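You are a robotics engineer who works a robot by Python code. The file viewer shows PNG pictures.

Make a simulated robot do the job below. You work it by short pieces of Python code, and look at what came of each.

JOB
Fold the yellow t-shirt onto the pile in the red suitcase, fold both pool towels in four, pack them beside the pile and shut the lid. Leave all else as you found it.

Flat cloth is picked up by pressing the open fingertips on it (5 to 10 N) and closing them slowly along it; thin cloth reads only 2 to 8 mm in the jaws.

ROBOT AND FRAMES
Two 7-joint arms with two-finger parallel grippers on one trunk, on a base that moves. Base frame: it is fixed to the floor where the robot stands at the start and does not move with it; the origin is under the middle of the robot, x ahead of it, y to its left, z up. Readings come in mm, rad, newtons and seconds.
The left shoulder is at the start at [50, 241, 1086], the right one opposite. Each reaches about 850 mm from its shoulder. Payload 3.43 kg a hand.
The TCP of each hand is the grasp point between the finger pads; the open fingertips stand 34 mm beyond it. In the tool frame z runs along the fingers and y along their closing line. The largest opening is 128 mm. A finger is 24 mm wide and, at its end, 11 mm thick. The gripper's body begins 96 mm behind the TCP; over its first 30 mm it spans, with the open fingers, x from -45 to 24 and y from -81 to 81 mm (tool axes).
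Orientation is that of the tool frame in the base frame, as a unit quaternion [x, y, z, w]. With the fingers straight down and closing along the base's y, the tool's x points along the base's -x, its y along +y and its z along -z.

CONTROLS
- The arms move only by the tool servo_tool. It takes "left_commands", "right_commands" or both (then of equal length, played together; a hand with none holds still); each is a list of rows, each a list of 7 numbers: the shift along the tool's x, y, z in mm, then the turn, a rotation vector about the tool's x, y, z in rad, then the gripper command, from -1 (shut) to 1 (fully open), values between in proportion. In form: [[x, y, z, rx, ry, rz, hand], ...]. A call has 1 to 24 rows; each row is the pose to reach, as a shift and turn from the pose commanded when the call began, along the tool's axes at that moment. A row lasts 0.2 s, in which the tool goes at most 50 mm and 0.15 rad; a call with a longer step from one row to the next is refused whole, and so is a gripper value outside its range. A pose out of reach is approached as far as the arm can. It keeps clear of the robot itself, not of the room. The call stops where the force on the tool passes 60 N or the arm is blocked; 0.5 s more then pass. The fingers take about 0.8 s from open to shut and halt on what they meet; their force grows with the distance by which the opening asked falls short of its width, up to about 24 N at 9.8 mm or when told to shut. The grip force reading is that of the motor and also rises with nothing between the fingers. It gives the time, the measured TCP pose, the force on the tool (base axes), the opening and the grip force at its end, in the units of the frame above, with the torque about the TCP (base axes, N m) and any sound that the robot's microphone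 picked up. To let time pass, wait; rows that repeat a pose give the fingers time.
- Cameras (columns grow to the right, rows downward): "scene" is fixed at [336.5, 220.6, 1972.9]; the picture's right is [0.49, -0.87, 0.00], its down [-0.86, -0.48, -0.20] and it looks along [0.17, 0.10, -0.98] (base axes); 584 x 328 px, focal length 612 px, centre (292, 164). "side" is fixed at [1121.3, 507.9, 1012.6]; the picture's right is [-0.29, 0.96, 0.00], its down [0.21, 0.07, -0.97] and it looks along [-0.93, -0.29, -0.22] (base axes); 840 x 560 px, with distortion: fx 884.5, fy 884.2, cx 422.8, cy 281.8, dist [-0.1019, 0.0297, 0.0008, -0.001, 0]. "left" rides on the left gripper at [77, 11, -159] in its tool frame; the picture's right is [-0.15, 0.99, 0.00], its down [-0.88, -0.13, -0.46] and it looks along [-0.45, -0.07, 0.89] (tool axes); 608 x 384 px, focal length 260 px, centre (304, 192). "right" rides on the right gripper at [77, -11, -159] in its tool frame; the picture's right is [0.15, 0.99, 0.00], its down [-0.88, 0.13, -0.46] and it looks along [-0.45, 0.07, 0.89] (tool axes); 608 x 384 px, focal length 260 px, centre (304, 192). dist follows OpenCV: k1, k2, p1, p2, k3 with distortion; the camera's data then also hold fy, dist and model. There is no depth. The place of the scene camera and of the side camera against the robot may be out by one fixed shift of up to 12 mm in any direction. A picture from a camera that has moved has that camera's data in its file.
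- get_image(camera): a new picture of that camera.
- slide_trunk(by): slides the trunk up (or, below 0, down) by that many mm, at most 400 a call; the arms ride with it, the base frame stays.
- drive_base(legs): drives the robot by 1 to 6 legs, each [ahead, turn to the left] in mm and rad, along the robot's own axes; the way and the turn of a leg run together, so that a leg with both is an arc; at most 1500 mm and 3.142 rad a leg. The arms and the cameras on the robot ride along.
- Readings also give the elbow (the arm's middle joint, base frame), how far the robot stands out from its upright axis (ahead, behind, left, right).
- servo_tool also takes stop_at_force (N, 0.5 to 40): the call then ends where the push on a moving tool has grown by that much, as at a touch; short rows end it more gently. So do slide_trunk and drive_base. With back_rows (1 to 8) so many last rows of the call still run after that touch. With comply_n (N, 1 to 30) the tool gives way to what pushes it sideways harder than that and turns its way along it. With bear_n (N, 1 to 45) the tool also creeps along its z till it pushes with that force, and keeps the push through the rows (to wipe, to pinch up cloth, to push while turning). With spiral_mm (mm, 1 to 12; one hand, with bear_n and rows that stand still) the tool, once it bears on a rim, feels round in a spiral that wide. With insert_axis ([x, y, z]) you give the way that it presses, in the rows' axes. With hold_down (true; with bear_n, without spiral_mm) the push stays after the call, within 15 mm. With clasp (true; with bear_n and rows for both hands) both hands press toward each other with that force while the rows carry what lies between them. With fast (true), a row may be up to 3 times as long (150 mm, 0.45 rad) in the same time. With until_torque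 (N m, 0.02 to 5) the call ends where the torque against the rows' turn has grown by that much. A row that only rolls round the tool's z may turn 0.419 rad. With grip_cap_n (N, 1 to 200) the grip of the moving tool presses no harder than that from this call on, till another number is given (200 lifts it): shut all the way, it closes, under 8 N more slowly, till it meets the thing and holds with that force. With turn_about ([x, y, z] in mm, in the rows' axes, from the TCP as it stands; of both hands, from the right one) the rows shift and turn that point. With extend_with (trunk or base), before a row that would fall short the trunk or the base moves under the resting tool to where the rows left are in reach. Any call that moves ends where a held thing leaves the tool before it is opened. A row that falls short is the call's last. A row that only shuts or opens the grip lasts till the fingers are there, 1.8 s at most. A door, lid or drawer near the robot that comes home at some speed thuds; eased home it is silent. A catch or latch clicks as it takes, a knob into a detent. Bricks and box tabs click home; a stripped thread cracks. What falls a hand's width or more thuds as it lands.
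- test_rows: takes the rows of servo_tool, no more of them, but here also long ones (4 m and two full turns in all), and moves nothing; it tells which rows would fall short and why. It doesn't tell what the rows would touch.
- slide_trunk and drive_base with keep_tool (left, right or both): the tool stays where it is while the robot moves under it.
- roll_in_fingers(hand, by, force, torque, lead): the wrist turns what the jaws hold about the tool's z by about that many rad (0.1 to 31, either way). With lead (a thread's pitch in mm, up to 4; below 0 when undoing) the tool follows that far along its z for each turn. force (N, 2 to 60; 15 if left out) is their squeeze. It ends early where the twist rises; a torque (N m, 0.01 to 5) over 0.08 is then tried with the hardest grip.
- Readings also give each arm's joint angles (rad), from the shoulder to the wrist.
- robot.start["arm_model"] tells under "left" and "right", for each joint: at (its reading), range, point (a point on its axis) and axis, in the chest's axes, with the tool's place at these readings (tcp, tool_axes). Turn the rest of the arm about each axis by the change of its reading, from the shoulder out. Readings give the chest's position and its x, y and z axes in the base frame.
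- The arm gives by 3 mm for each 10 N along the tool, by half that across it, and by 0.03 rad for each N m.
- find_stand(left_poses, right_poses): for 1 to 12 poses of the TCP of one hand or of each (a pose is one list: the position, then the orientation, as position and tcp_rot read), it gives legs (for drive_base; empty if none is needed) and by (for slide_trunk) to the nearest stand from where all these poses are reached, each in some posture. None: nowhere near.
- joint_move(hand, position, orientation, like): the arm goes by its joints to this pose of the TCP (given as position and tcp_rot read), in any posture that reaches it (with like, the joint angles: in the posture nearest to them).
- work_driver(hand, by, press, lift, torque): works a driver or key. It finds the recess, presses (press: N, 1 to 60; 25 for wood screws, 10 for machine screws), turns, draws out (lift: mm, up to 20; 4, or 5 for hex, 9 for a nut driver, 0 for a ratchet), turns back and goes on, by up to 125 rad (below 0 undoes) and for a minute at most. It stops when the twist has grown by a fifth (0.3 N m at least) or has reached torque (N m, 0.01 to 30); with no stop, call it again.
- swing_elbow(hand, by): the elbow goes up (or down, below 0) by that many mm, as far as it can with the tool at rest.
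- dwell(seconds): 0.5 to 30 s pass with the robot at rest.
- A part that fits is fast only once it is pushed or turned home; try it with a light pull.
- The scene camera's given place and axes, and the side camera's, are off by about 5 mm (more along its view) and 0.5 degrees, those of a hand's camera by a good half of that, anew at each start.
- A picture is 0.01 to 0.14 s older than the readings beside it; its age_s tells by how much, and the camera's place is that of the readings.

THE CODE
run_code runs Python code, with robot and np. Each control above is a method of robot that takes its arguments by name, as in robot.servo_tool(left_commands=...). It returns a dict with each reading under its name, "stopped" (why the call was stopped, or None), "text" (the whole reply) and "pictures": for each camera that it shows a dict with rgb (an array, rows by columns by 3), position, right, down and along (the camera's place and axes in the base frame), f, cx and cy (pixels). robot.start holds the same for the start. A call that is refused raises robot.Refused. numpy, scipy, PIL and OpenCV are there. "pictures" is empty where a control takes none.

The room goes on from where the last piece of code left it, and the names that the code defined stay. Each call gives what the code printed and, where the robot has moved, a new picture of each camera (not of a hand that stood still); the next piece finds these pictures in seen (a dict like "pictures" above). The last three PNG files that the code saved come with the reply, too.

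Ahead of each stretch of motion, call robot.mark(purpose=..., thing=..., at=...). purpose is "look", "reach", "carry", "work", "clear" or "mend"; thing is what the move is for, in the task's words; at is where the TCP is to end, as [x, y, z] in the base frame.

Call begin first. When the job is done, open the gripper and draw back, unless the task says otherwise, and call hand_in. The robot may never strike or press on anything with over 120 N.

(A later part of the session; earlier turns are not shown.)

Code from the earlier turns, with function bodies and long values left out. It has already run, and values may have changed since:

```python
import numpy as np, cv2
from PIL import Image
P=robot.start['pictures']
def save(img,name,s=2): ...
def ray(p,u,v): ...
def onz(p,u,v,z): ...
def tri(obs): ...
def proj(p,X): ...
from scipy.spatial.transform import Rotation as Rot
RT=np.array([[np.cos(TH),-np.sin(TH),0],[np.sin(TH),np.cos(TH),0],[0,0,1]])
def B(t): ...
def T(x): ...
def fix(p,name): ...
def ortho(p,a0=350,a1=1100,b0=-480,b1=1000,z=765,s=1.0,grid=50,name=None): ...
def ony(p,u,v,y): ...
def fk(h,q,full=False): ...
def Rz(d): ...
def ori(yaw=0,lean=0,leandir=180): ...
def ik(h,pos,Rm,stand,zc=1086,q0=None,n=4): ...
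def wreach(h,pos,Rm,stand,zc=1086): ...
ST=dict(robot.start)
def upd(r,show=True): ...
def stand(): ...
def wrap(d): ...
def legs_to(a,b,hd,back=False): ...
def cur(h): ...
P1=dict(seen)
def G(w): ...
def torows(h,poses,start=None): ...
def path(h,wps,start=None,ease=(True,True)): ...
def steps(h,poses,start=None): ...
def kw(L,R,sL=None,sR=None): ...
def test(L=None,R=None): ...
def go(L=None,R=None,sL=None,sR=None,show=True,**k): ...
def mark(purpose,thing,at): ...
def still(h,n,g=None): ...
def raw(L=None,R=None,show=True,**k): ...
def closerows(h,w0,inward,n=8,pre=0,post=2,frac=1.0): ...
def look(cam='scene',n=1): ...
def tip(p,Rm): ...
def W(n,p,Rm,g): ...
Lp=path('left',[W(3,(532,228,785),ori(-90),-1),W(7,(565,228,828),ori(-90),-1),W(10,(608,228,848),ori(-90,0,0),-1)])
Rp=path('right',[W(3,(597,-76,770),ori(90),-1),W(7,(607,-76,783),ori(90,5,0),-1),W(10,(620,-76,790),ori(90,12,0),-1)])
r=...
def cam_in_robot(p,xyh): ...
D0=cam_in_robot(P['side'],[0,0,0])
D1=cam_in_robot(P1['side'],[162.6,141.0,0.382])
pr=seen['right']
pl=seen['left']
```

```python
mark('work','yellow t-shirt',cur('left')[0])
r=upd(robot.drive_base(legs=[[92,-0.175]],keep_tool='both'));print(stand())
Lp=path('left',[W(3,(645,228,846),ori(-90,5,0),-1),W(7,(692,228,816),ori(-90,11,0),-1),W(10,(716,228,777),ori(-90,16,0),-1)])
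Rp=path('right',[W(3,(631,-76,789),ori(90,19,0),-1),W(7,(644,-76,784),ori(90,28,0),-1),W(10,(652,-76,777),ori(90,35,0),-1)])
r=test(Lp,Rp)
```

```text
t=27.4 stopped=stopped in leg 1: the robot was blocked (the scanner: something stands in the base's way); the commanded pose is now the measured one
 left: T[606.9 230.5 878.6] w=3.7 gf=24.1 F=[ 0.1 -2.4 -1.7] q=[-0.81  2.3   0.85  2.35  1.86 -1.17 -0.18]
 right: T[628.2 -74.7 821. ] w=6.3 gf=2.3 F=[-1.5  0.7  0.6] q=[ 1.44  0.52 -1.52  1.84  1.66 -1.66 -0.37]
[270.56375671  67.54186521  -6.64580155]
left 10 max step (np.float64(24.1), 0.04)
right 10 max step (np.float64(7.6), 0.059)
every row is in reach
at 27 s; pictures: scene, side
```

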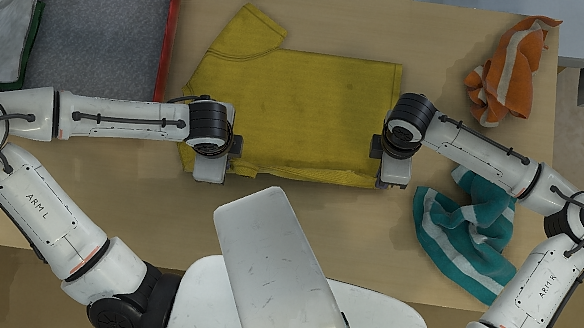

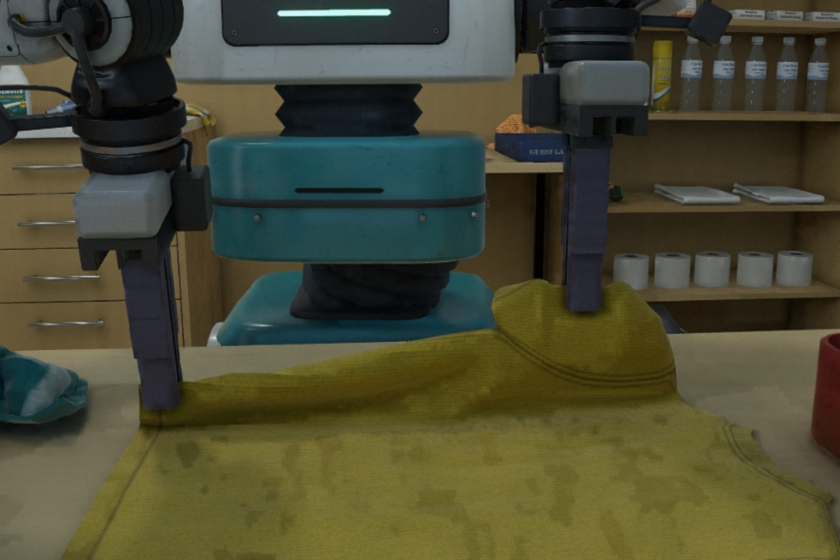

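```python
mark('work','yellow t-shirt',Lp[-1][0])
r=go(Lp,Rp)
_=ortho(look(),b1=500,b0=-200,a0=400,a1=1020,z=765,s=1.6,name='o1.png')
```

```text
t=29.9 stopped=None
 left: T[724.5 229.1 810.9] w=3.7 gf=24.4 F=[-1.3 -0.2 -1. ] q=[-1.15  2.56  0.8   1.62  2.17 -1.22 -0.74]
 right: T[671.4 -75.8 804.8] w=3.6 gf=23.6 F=[-4.3  0.3  1.9] q=[ 1.45  0.26 -1.66  1.15  1.94 -1.85 -0.75]
 | left joints allow a turn about the tool's z of: [0.0, 0.0] | right joints allow a turn about the tool's z of: [4.014, -2.269] | stops so far: 1
at 30 s; pictures: scene, right, left, side, o1.png
```

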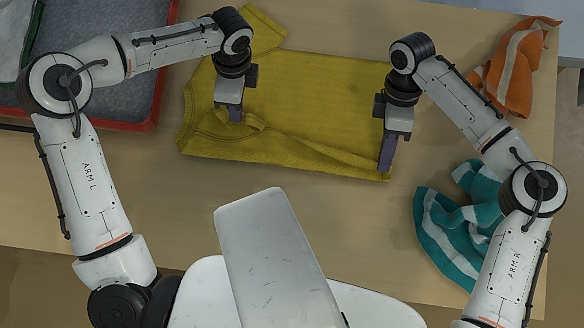

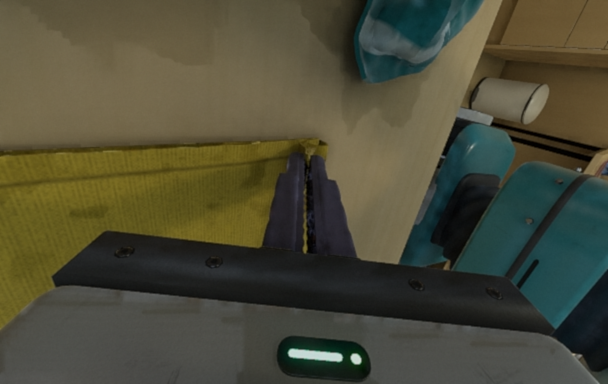

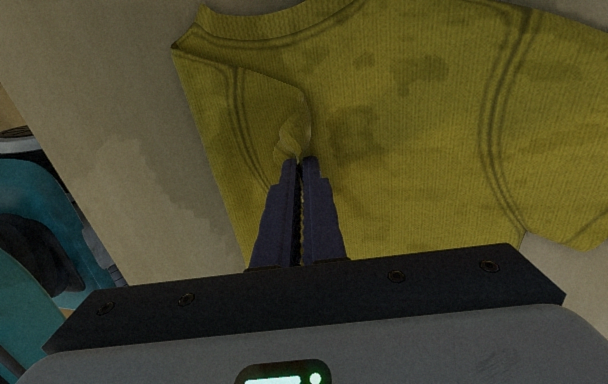

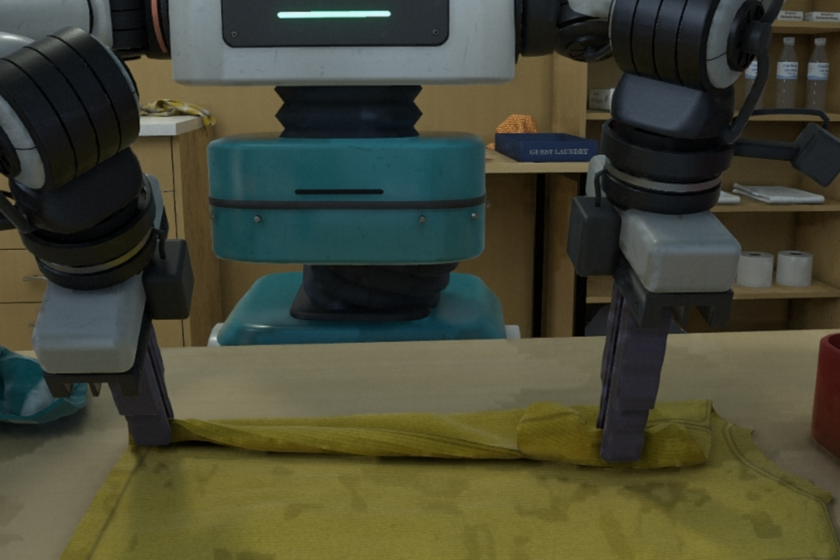

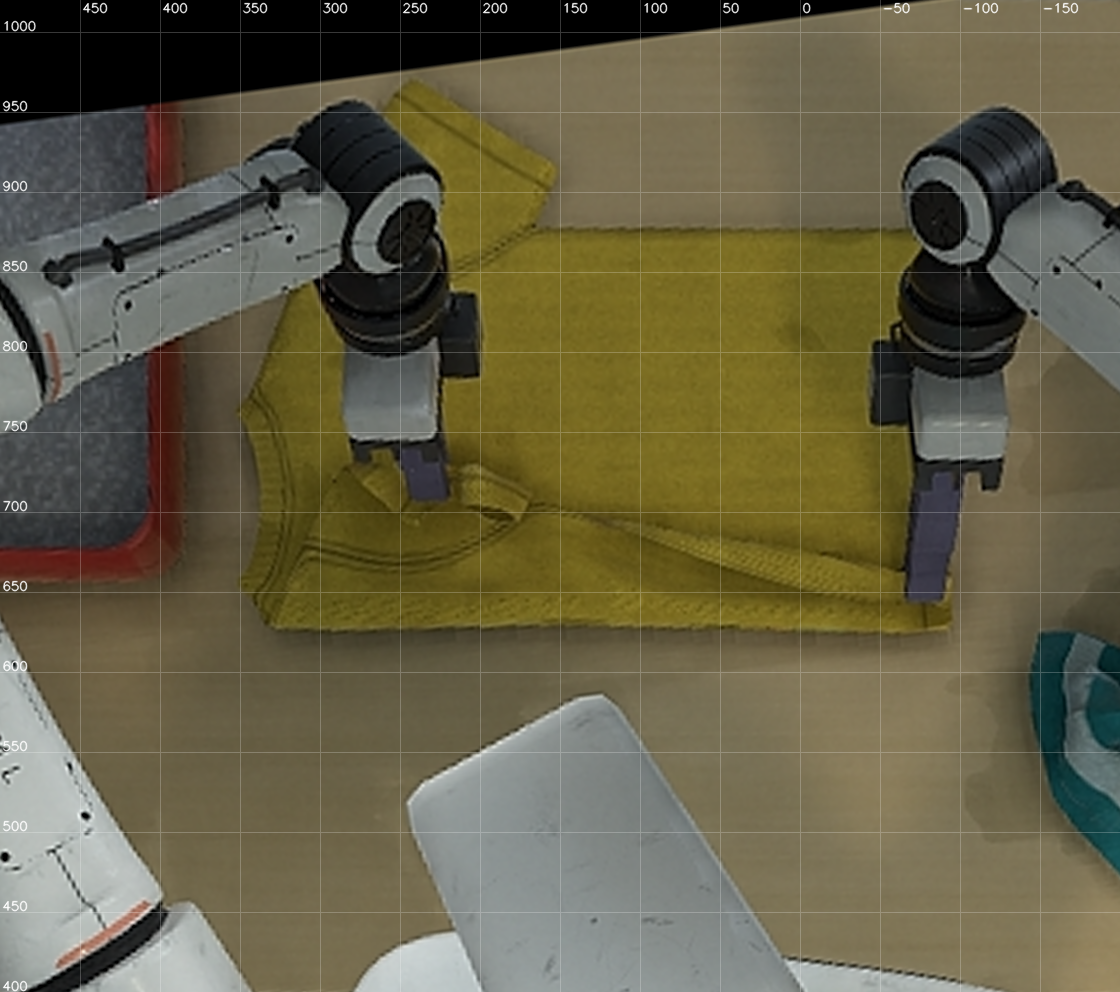

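```python
Lp=path('left',[W(3,(720,229,777),ori(-90,14,0),G(18)),W(7,(755,229,773),ori(-90,6,0),G(24)),W(11,(795,229,774),ori(-90,-4,0),G(24)),W(15,(805,232,840),ori(-90,-7,0),G(40))])
Rp=path('right',[W(3,(655,-76,777),ori(90,32,0),G(18)),W(7,(682,-76,773),ori(90,18,0),G(22)),W(11,(716,-76,772),ori(90,6,0),G(24)),W(15,(745,-78,830),ori(90,0,0),G(40))])
r=test(Lp,Rp)
if 'every row is in reach' in r['text']:
    mark('clear','yellow t-shirt',Lp[-1][0])
    r=go(Lp,Rp)
    _=ortho(look(),b1=500,b0=-200,a0=400,a1=1020,z=765,s=1.6,name='o1.png')
```

```text
left 15 max step (np.float64(16.1), 0.065)
right 15 max step (np.float64(15.3), 0.092)
every row is in reach
t=33.4 stopped=None
 left: T[802.2 230.7 872.1] w=39.7 gf=0.0 F=[ 0.6 -0.1 -1.8] q=[-1.01  2.52  0.83  1.69  1.9  -1.1  -0.6 ]
 right: T[745.2 -78.  864.1] w=39.6 gf=0.1 F=[-0.2  0.9 -1.2] q=[ 1.62  0.42 -1.6   1.53  1.63 -1.56 -0.58]
 | left joints allow a turn about the tool's z of: [2.443, -3.491] | right joints allow a turn about the tool's z of: [3.491, -2.269] | stops so far: 1
at 33 s; pictures: scene, right, left, side, o1.png
```

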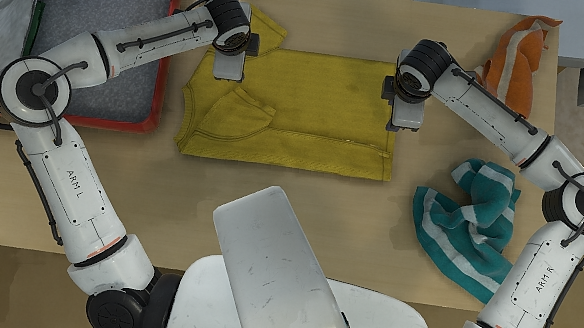

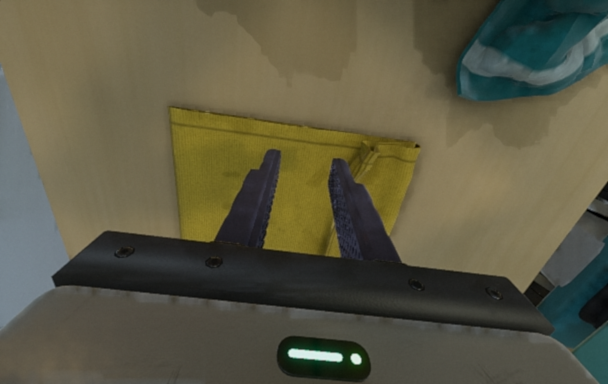

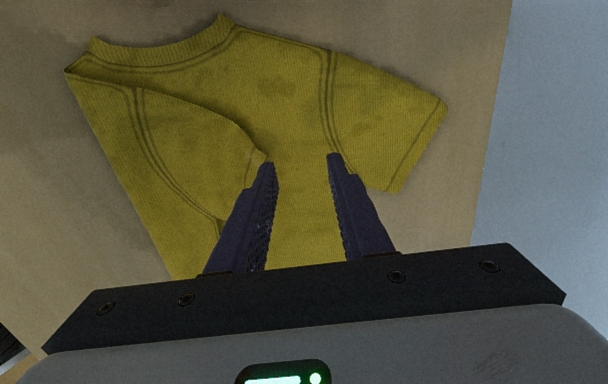

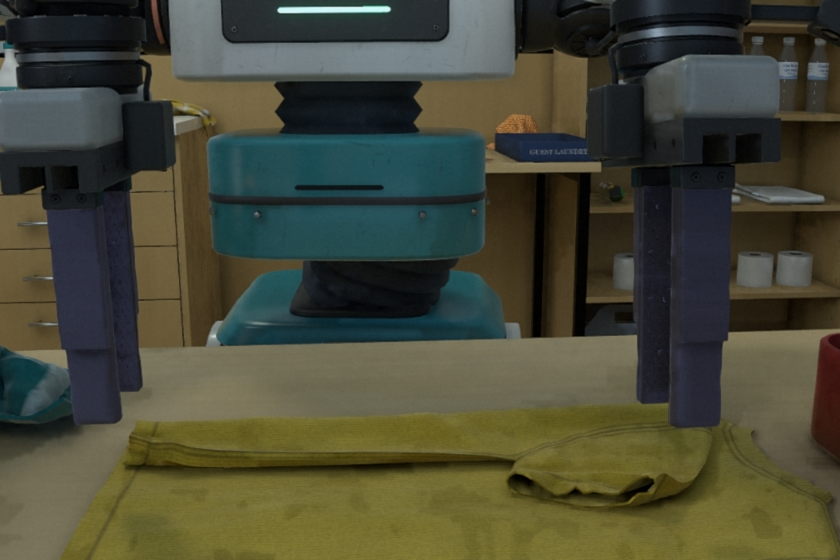

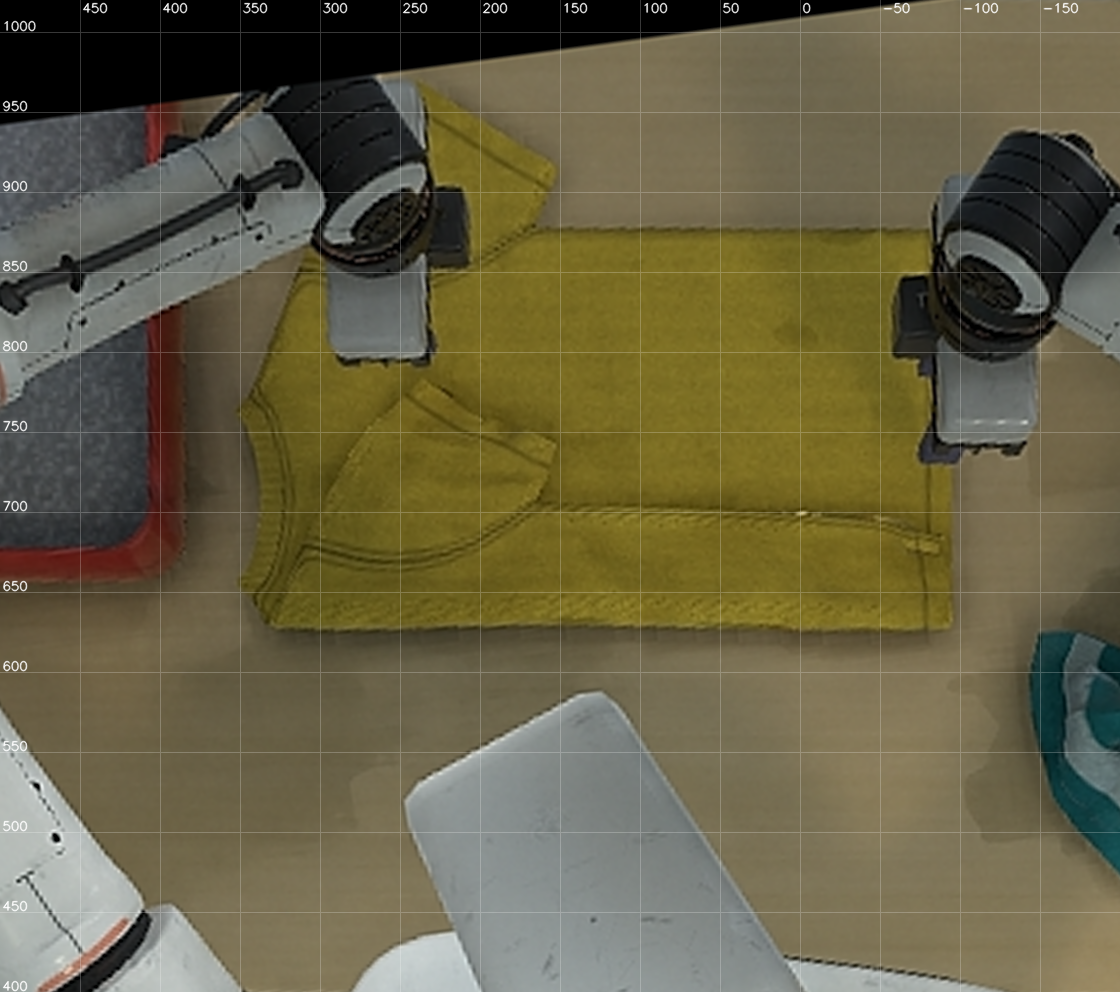

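```python
def quat(Rm): return Rot.from_matrix(RT@Rm).as_quat().tolist()
st=stand();tgt=(900,230,885);o=ori(-90)
e,q=ik('left',tgt,o,st,q0=[1.6,0.5,-1.57,1.0,1.57,-1.57,-0.9]);print(e,q.round(2))
# preview of a plain joint interpolation
q0=np.array(ST['left_joint angles'])
for s in np.linspace(0,1,7):
    x,oo,pp=fk('left',q0+(q-q0)*s,True);f=lambda v:(Rz(st[2])@v+[st[0],st[1],1086]).round(0)
    print(round(s,2),'tcp',f(x),'elbow',f(pp[3]),'wrist',f(pp[5]))
```

```text
4.2351694378132794e-05 [ 1.63  0.47 -1.56  0.98  1.59 -1.63 -0.94]
0.0 tcp [804. 231. 869.] elbow [ 594.  441. 1214.] wrist [ 777.  230. 1104.]
0.17 tcp [831. 480. 955.] elbow [ 491.  536. 1232.] wrist [ 774.  447. 1181.]
0.33 tcp [765. 621. 921.] elbow [ 413.  595. 1165.] wrist [ 713.  611. 1151.]
0.5 tcp [743. 602. 813.] elbow [ 411.  605. 1063.] wrist [ 707.  653. 1040.]
0.67 tcp [789. 470. 750.] elbow [485. 565. 995.] wrist [784. 566. 966.]
0.83 tcp [849. 322. 780.] elbow [ 585.  487. 1009.] wrist [ 873.  402. 1000.]
1.0 tcp [900. 230. 885.] elbow [ 646.  389. 1103.] wrist [ 900.  230. 1121.]
at 33 s; pictures: none, as the robot has not moved
```

```python
Lp=path('left',[(8,(770,285,965),ori(-90),G(50))])
Rp=path('right',[(4,(810,-77,850),ori(90),G(44)),(8,(847,-77,806),ori(90),G(44))])
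r=test(Lp,Rp)
if 'every row is in reach' in r['text']:
    mark('reach','yellow t-shirt',(847,-77,806))
    r=go(Lp,Rp)
    tgt=(880,235,955)
    e,q=ik('left',tgt,ori(-90),stand(),q0=[1.8,0.5,-1.57,1.0,1.57,-1.57,-0.9]);print(e,q.round(2))
    mark('reach','yellow t-shirt',tgt)
    try:
        r=upd(robot.joint_move(hand='left',position=B(tgt).tolist(),orientation=quat(ori(-90)),like=q.tolist()));print(r['text'])
    except robot.Refused as ex: print('refused',ex)
```

```text
left 8 max step (np.float64(21.0), 0.022)
right 8 max step (np.float64(21.8), 0.005)
every row is in reach
t=35.4 stopped=None
 left: T[770.2 285.2 965.2] w=49.7 gf=0.0 F=[ 1.2 -2.1 -0.3] q=[-0.81  2.37  0.86  1.67  2.08 -1.41 -0.78]
 right: T[847.2 -77.2 806.1] w=43.6 gf=0.0 F=[-1.2  0.8  1.9] q=[ 1.5   0.14 -1.61  0.9   1.54 -1.49 -0.93]
 | left joints allow a turn about the tool's z of: [2.269, -3.84] | right joints allow a turn about the tool's z of: [3.84, -1.92] | stops so far: 1
2.7091271777960822e-05 [ 1.77  0.51 -1.58  1.06  1.68 -1.73 -0.9 ]
t=40.9 stopped=None
 left: T[879.8 235.3 955.1] w=49.7 gf=0.0 F=[ 0.9 -1.3 -1.5] q=[ 1.78  0.51 -1.6   1.06  1.69 -1.72 -0.9 ]
 right: T[847.2 -77.2 806.1] w=43.6 gf=0.1 F=[-0.3  0.6  1.1] q=[ 1.52  0.14 -1.66  0.9   1.58 -1.47 -0.93]
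t: 40.9
left_position: [731.4, 542.7, 955.1]
left_tcp_rot: [0.561, 0.828, 0.0, 0.001]
left_wrist_force: [1.3, -0.9, -1.5]
left_moment: [0.28, 0.13, 0.03]
left_width: 49.7
left_grasp_force: 0.0
left_joint angles: [1.777, 0.513, -1.599, 1.058, 1.693, -1.721, -0.902]
left_elbow: [441.0, 609.0, 1143.0]
right_position: [816.1, 240.1, 806.1]
right_tcp_rot: [0.827, -0.563, 0.004, 0.001]
right_wrist_force: [-0.5, 0.4, 1.1]
right_moment: [0.18, 0.04, -0.18]
right_width: 43.6
right_grasp_force: 0.1
right_joint angles: [1.525, 0.143, -1.655, 0.899, 1.585, -1.473, -0.927]
right_elbow: [641.0, -2.0, 1071.0]
trunk travel left (down, up): [-257.0, 144.0]
robot x, y, heading: [226.7, 162.4, 0.261]
stands out: [660.0, 280.0, 440.0, 330.0]
chest position: [225.1, 161.8, 1086.6]
chest axes: [[0.9663, 0.2574, 0.0], [-0.2574, 0.9663, 0.0], [0.0, 0.0, 1.0]]
stops so far: 1
at 41 s; pictures: scene, right, left, side
```

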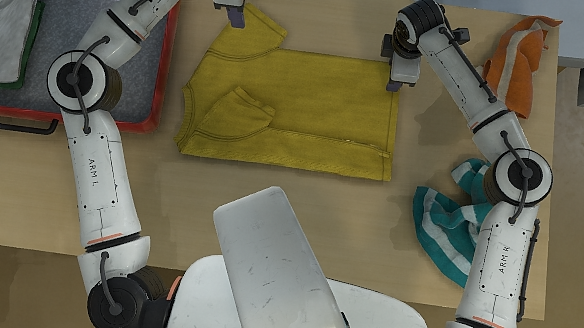

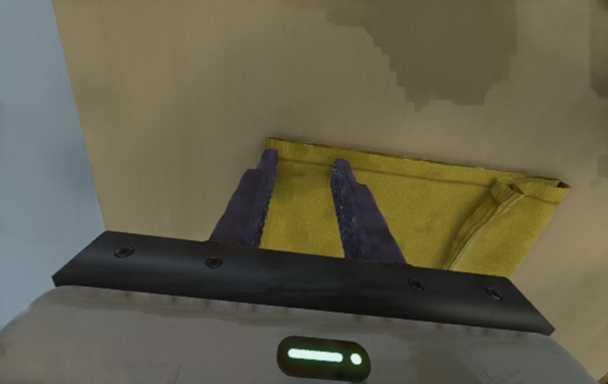

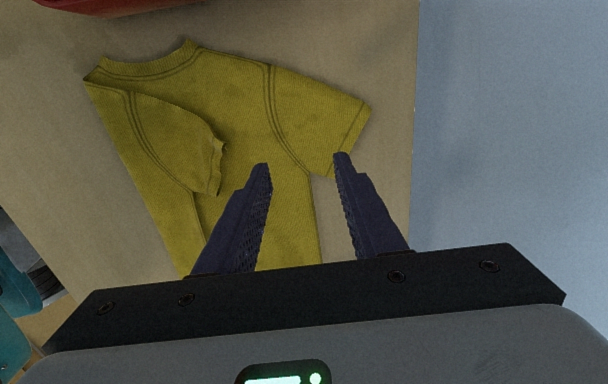

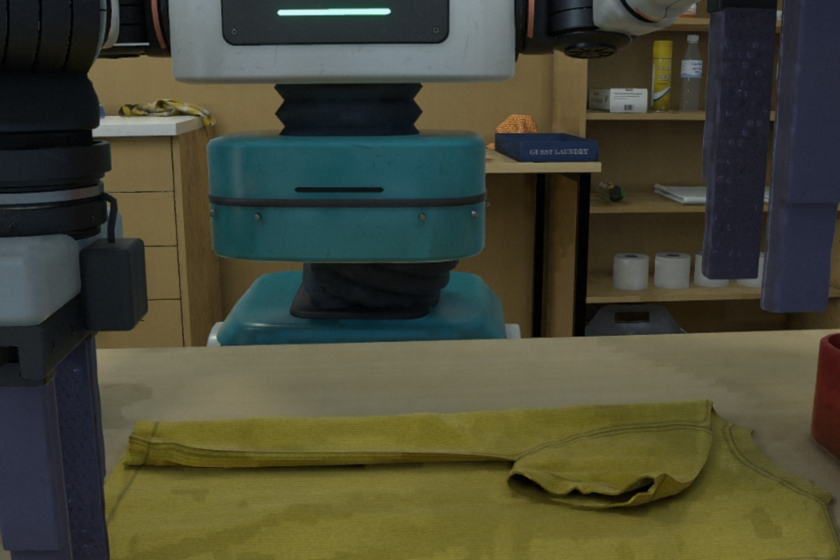

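```python
a=ortho(seen['left'],a0=600,a1=1020,b0=100,b1=420,z=763,s=2,grid=25)
b=ortho(seen['right'],a0=600,a1=1020,b0=-160,b1=100,z=763,s=2,grid=25)
Image.fromarray(np.hstack([a,b])).save('o1.png')
```

```text
at 41 s; pictures: o1.png
```

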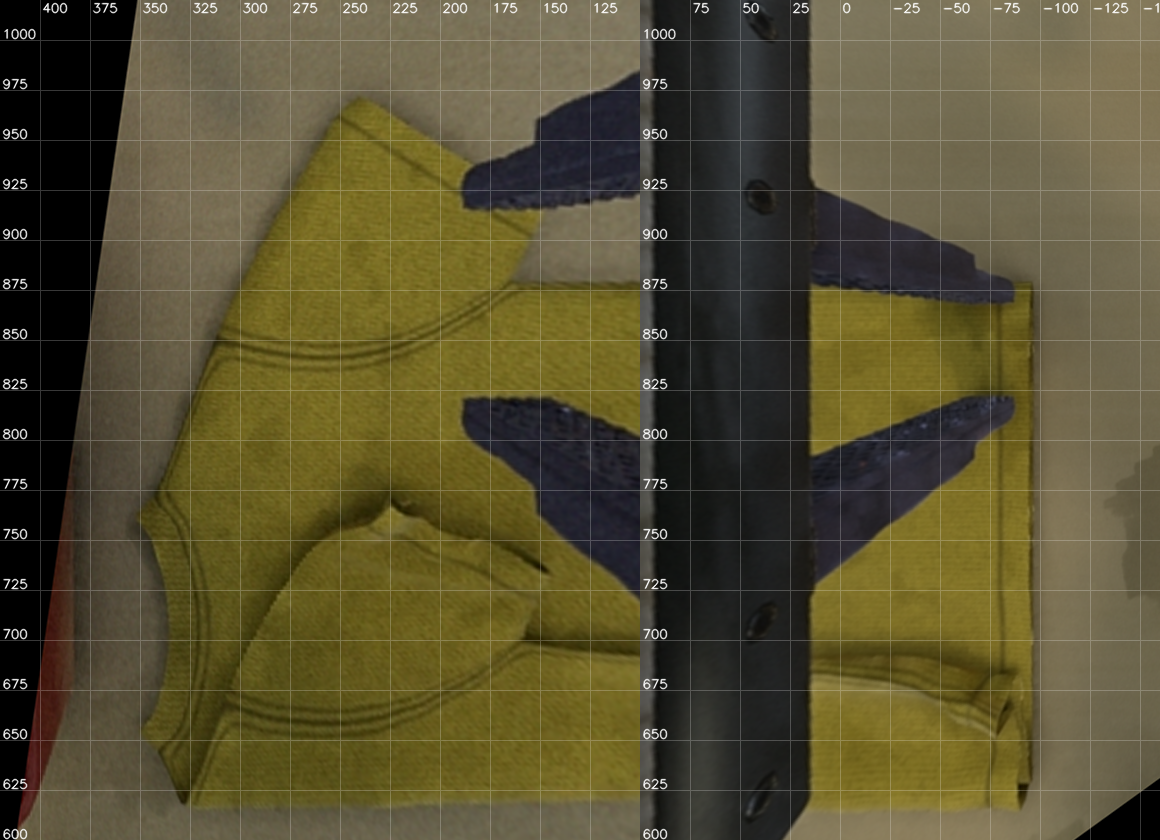

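```python
Lp=path('left',[(6,(915,224,850),ori(-90),G(50)),(10,(922,223,798),ori(-90),G(50))])
Rp=path('right',[(10,(847,-78,798),ori(90),G(44))])
r=test(Lp,Rp)
if 'every row is in reach' in r['text']:
    mark('reach','yellow t-shirt',(922,223,798))
    r=go(Lp,Rp)
    mark('work','yellow t-shirt',(900,223,796))
    r=raw(closerows('left',50,(-1,0,0),n=6,pre=4,post=1),closerows('right',44,(-1,0,0),n=6,pre=4,post=1),bear_n=8)
```

```text
left 10 max step (np.float64(25.9), 0.001)
right 10 max step (np.float64(1.2), 0.001)
every row is in reach
t=43.1 stopped=None
 left: T[921.3 222.9 797.9] w=49.7 gf=0.0 F=[ 1.5 -0.8  1.6] q=[ 1.52  0.35 -1.67  0.75  1.63 -1.45 -1.05]
 right: T[847.4 -77.8 798.2] w=43.6 gf=0.1 F=[-0.6  1.1  2.5] q=[ 1.52  0.14 -1.65  0.9   1.58 -1.46 -0.94]
 | left joints allow a turn about the tool's z of: [1.92, -4.014] | right joints allow a turn about the tool's z of: [3.84, -1.92] | stops so far: 1
t=45.6 stopped=None
 left: T[901.5 222.  796.3] w=4.1 gf=8.7 F=[ 4.6 -2.5  8.3] q=[ 1.52  0.44 -1.67  0.95  1.6  -1.44 -0.95]
 right: T[829.2 -78.5 796.5] w=8.1 gf=2.7 F=[3.2 1.1 8.3] q=[ 1.51  0.21 -1.65  1.03  1.57 -1.46 -0.87]
 | stops so far: 1
at 46 s; pictures: scene, right, left, side
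```

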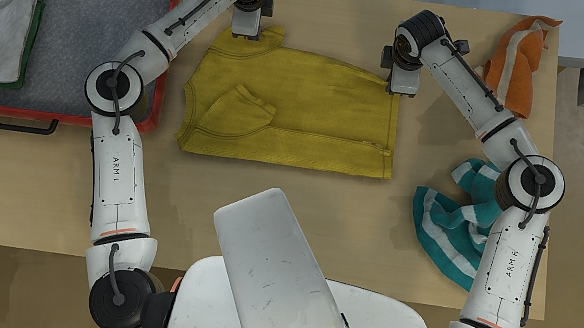

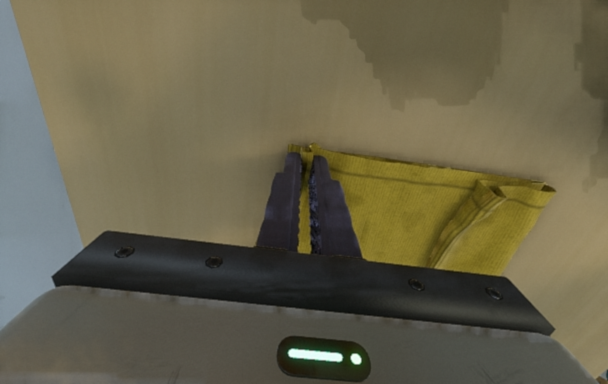

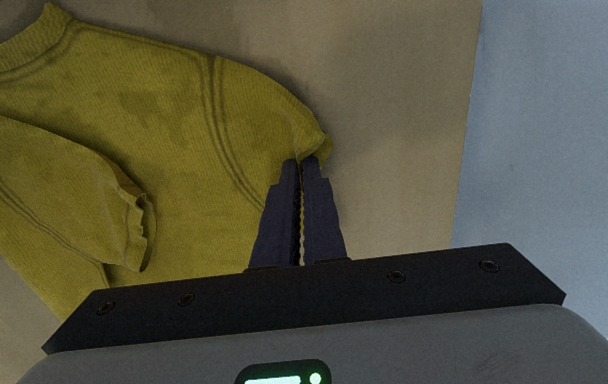

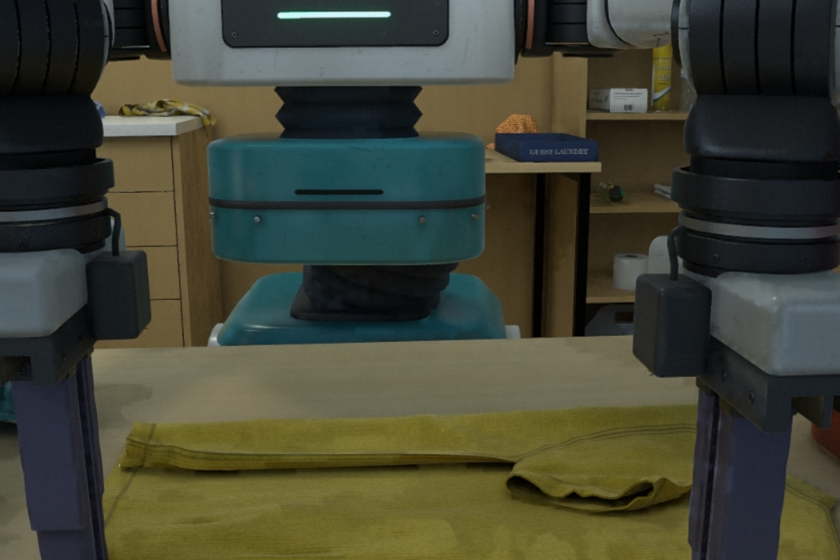

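```python
Lp=path('left',[W(3,(897,222,778),ori(-90),-1),W(7,(862,222,826),ori(-90),-1),W(11,(801,222,852),ori(-90,8,180),-1),W(15,(742,222,826),ori(-90,17,180),-1),W(19,(713,222,789),ori(-90,24,180),-1)])
Rp=path('right',[W(3,(828,-78,767),ori(90),-1),W(7,(818,-78,782),ori(90,5,180),-1),W(11,(801,-78,790),ori(90,15,180),-1),W(15,(785,-78,785),ori(90,26,180),-1),W(19,(776,-78,777),ori(90,36,180),-1)])
r=test(Lp,Rp)
if 'every row is in reach' in r['text']:
    mark('work','yellow t-shirt',Lp[-1][0])
    r=go(Lp,Rp)
    _=ortho(look(),b1=500,b0=-200,a0=500,a1=1020,z=765,s=1.6,name='o1.png')
```

```text
left 19 max step (np.float64(29.3), 0.056)
right 19 max step (np.float64(9.9), 0.07)
every row is in reach
t=49.8 stopped=None
 left: T[697.2 222.6 816.8] w=4.0 gf=8.5 F=[ 0.7 -2.   0.5] q=[ 1.57  0.95 -1.78  2.35  1.01 -1.42  0.02]
 right: T[754.9 -77.3 800.4] w=3.5 gf=19.6 F=[2.5 0.2 2.6] q=[ 1.51  0.57 -1.83  2.04  0.75 -1.27 -0.01]
 | left joints allow a turn about the tool's z of: [3.316, -3.142] | right joints allow a turn about the tool's z of: [4.189, -3.491] | stops so far: 1
at 50 s; pictures: scene, right, left, side, o1.png
```

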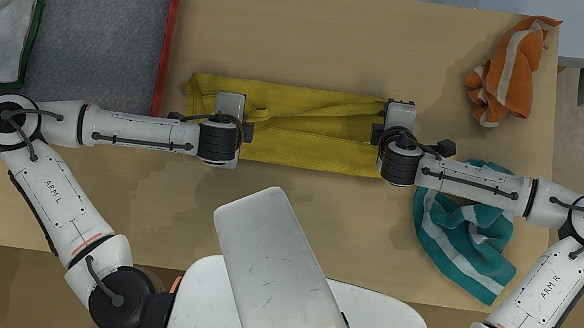

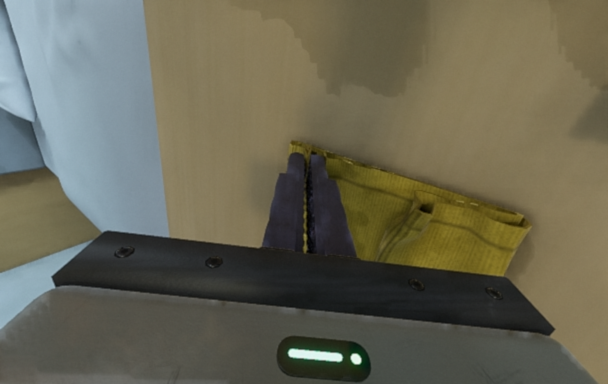

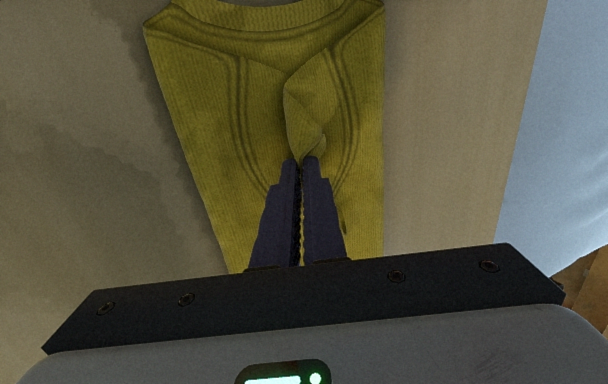

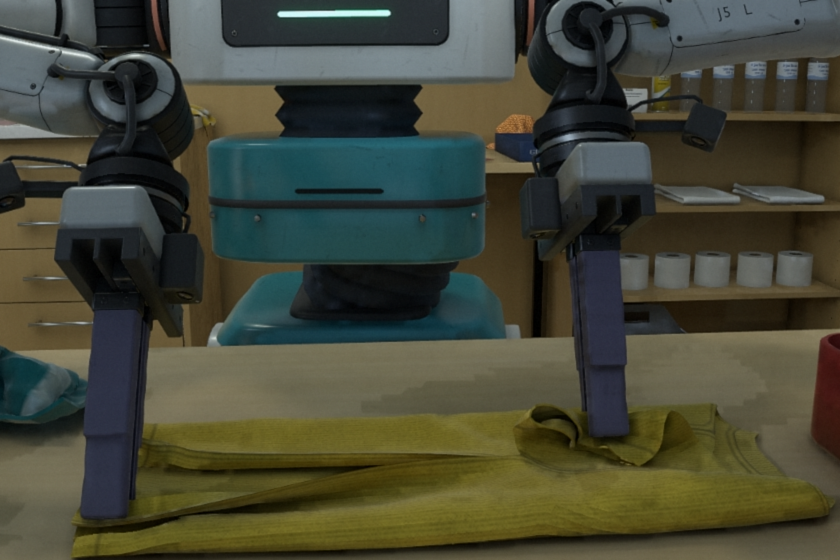

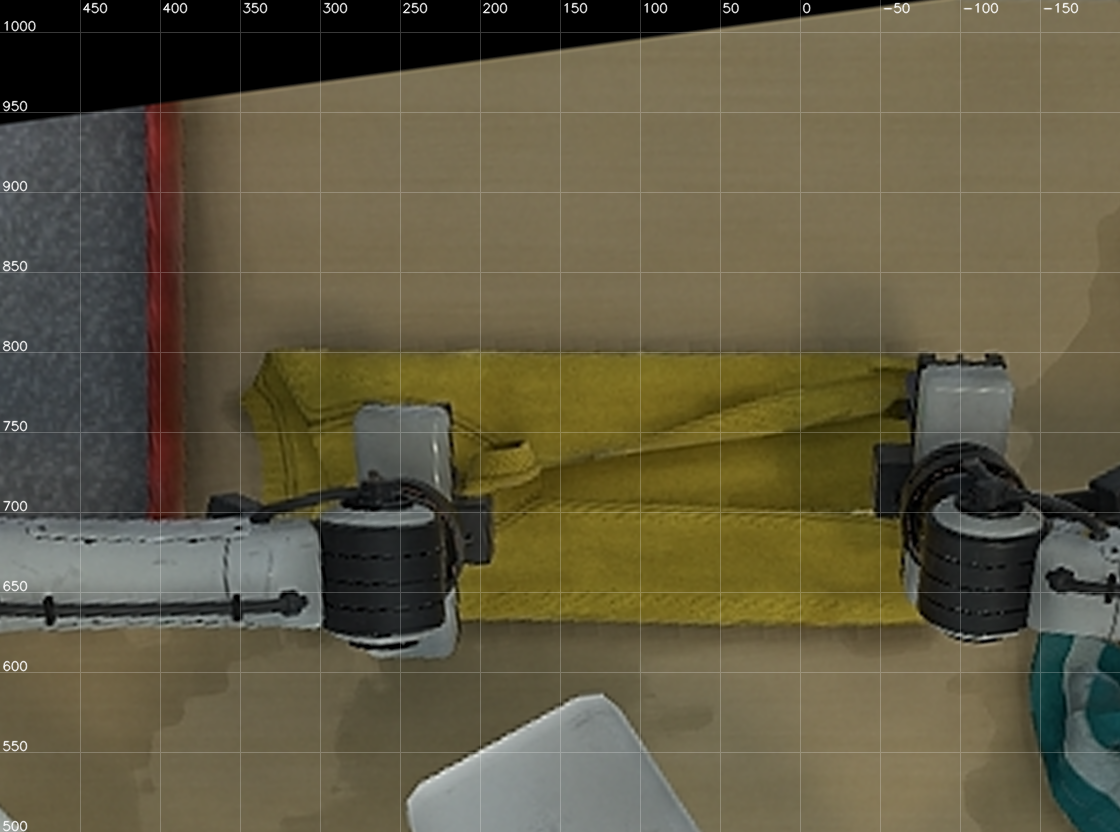

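```python
Lp=path('left',[W(3,(707,222,786),ori(-90,22,180),G(18)),W(7,(675,222,781),ori(-90,11,180),G(24)),W(11,(635,222,780),ori(-90,0,180),G(24)),W(15,(622,228,850),ori(-90,0,0),G(40))])
Rp=path('right',[W(3,(772,-78,775),ori(90,32,180),G(18)),W(7,(748,-78,772),ori(90,18,180),G(22)),W(11,(718,-78,772),ori(90,6,180),G(22)),W(15,(700,-85,840),ori(90,0,0),G(40))])
r=test(Lp,Rp)
if 'every row is in reach' in r['text']:
    mark('clear','yellow t-shirt',Lp[-1][0])
    r=go(Lp,Rp)
    _=ortho(look(),b1=500,b0=-200,a0=500,a1=1020,z=765,s=1.6,name='o1.png')
```

```text
left 15 max step (np.float64(17.4), 0.074)
right 15 max step (np.float64(17.0), 0.092)
every row is in reach
t=55.6 stopped=None
 left: T[622.5 227.5 883.9] w=39.7 gf=0.0 F=[ 1. -1. -1.] q=[ 1.75  0.97 -1.63  2.29  1.71 -1.58 -0.13]
 right: T[700.2 -84.2 873.9] w=40.3 gf=0.0 F=[-1.3  1.  -0.6] q=[ 1.68  0.51 -1.62  1.75  1.66 -1.56 -0.45]
 | left joints allow a turn about the tool's z of: [2.793, -3.142] | right joints allow a turn about the tool's z of: [3.491, -2.443] | stops so far: 1
at 56 s; pictures: scene, right, left, side, o1.png
```

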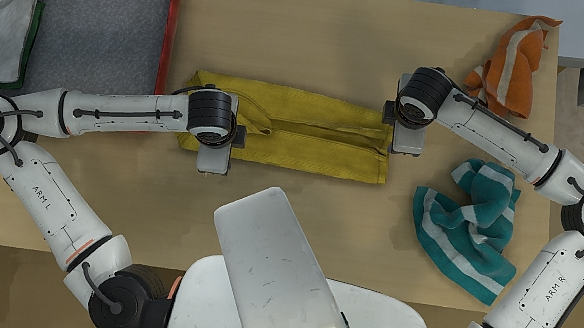

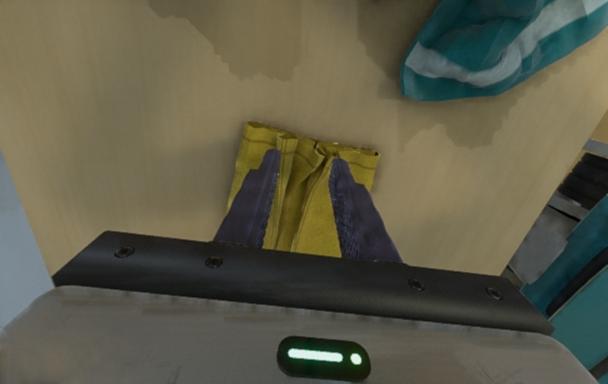

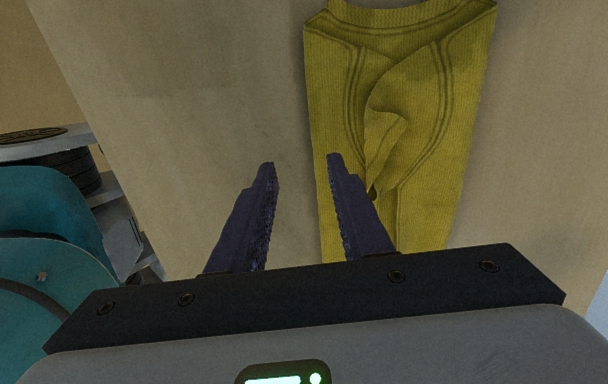

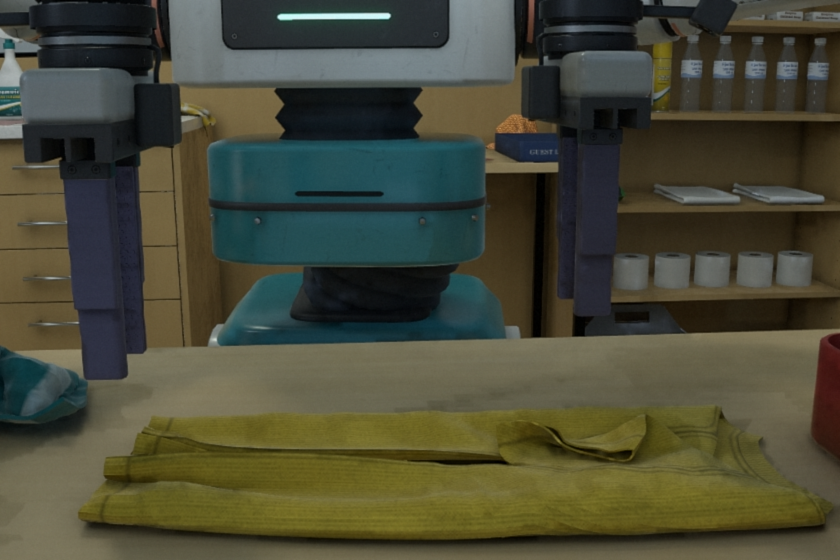

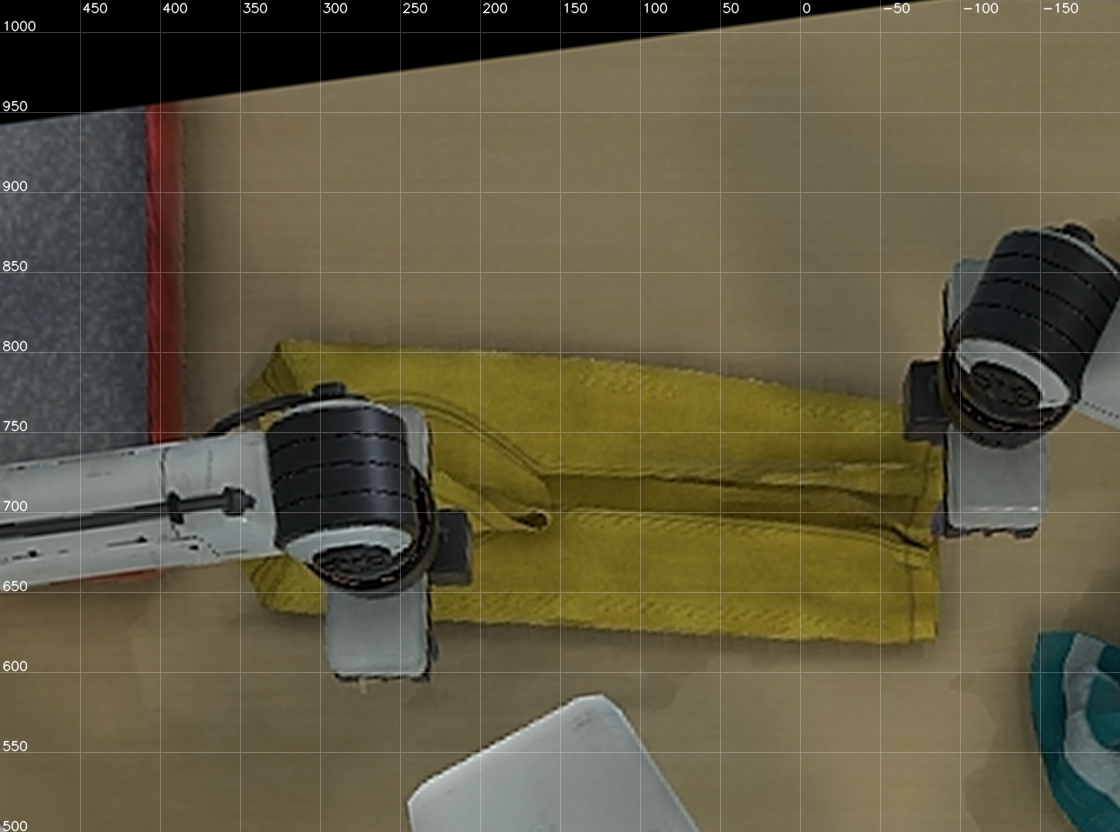

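```python
a=ortho(seen['left'],a0=580,a1=850,b0=100,b1=380,z=772,s=3,grid=25)
b=ortho(seen['right'],a0=580,a1=850,b0=-120,b1=100,z=768,s=3,grid=25)
Image.fromarray(np.hstack([a,b])).save('o1.png')
save(seen['side']['rgb'][380:560,420:840],'h.png',4)
save(seen['side']['rgb'][380:560,0:420],'h2.png',4)
```

```text
at 56 s; pictures: o1.png, h.png, h2.png
```

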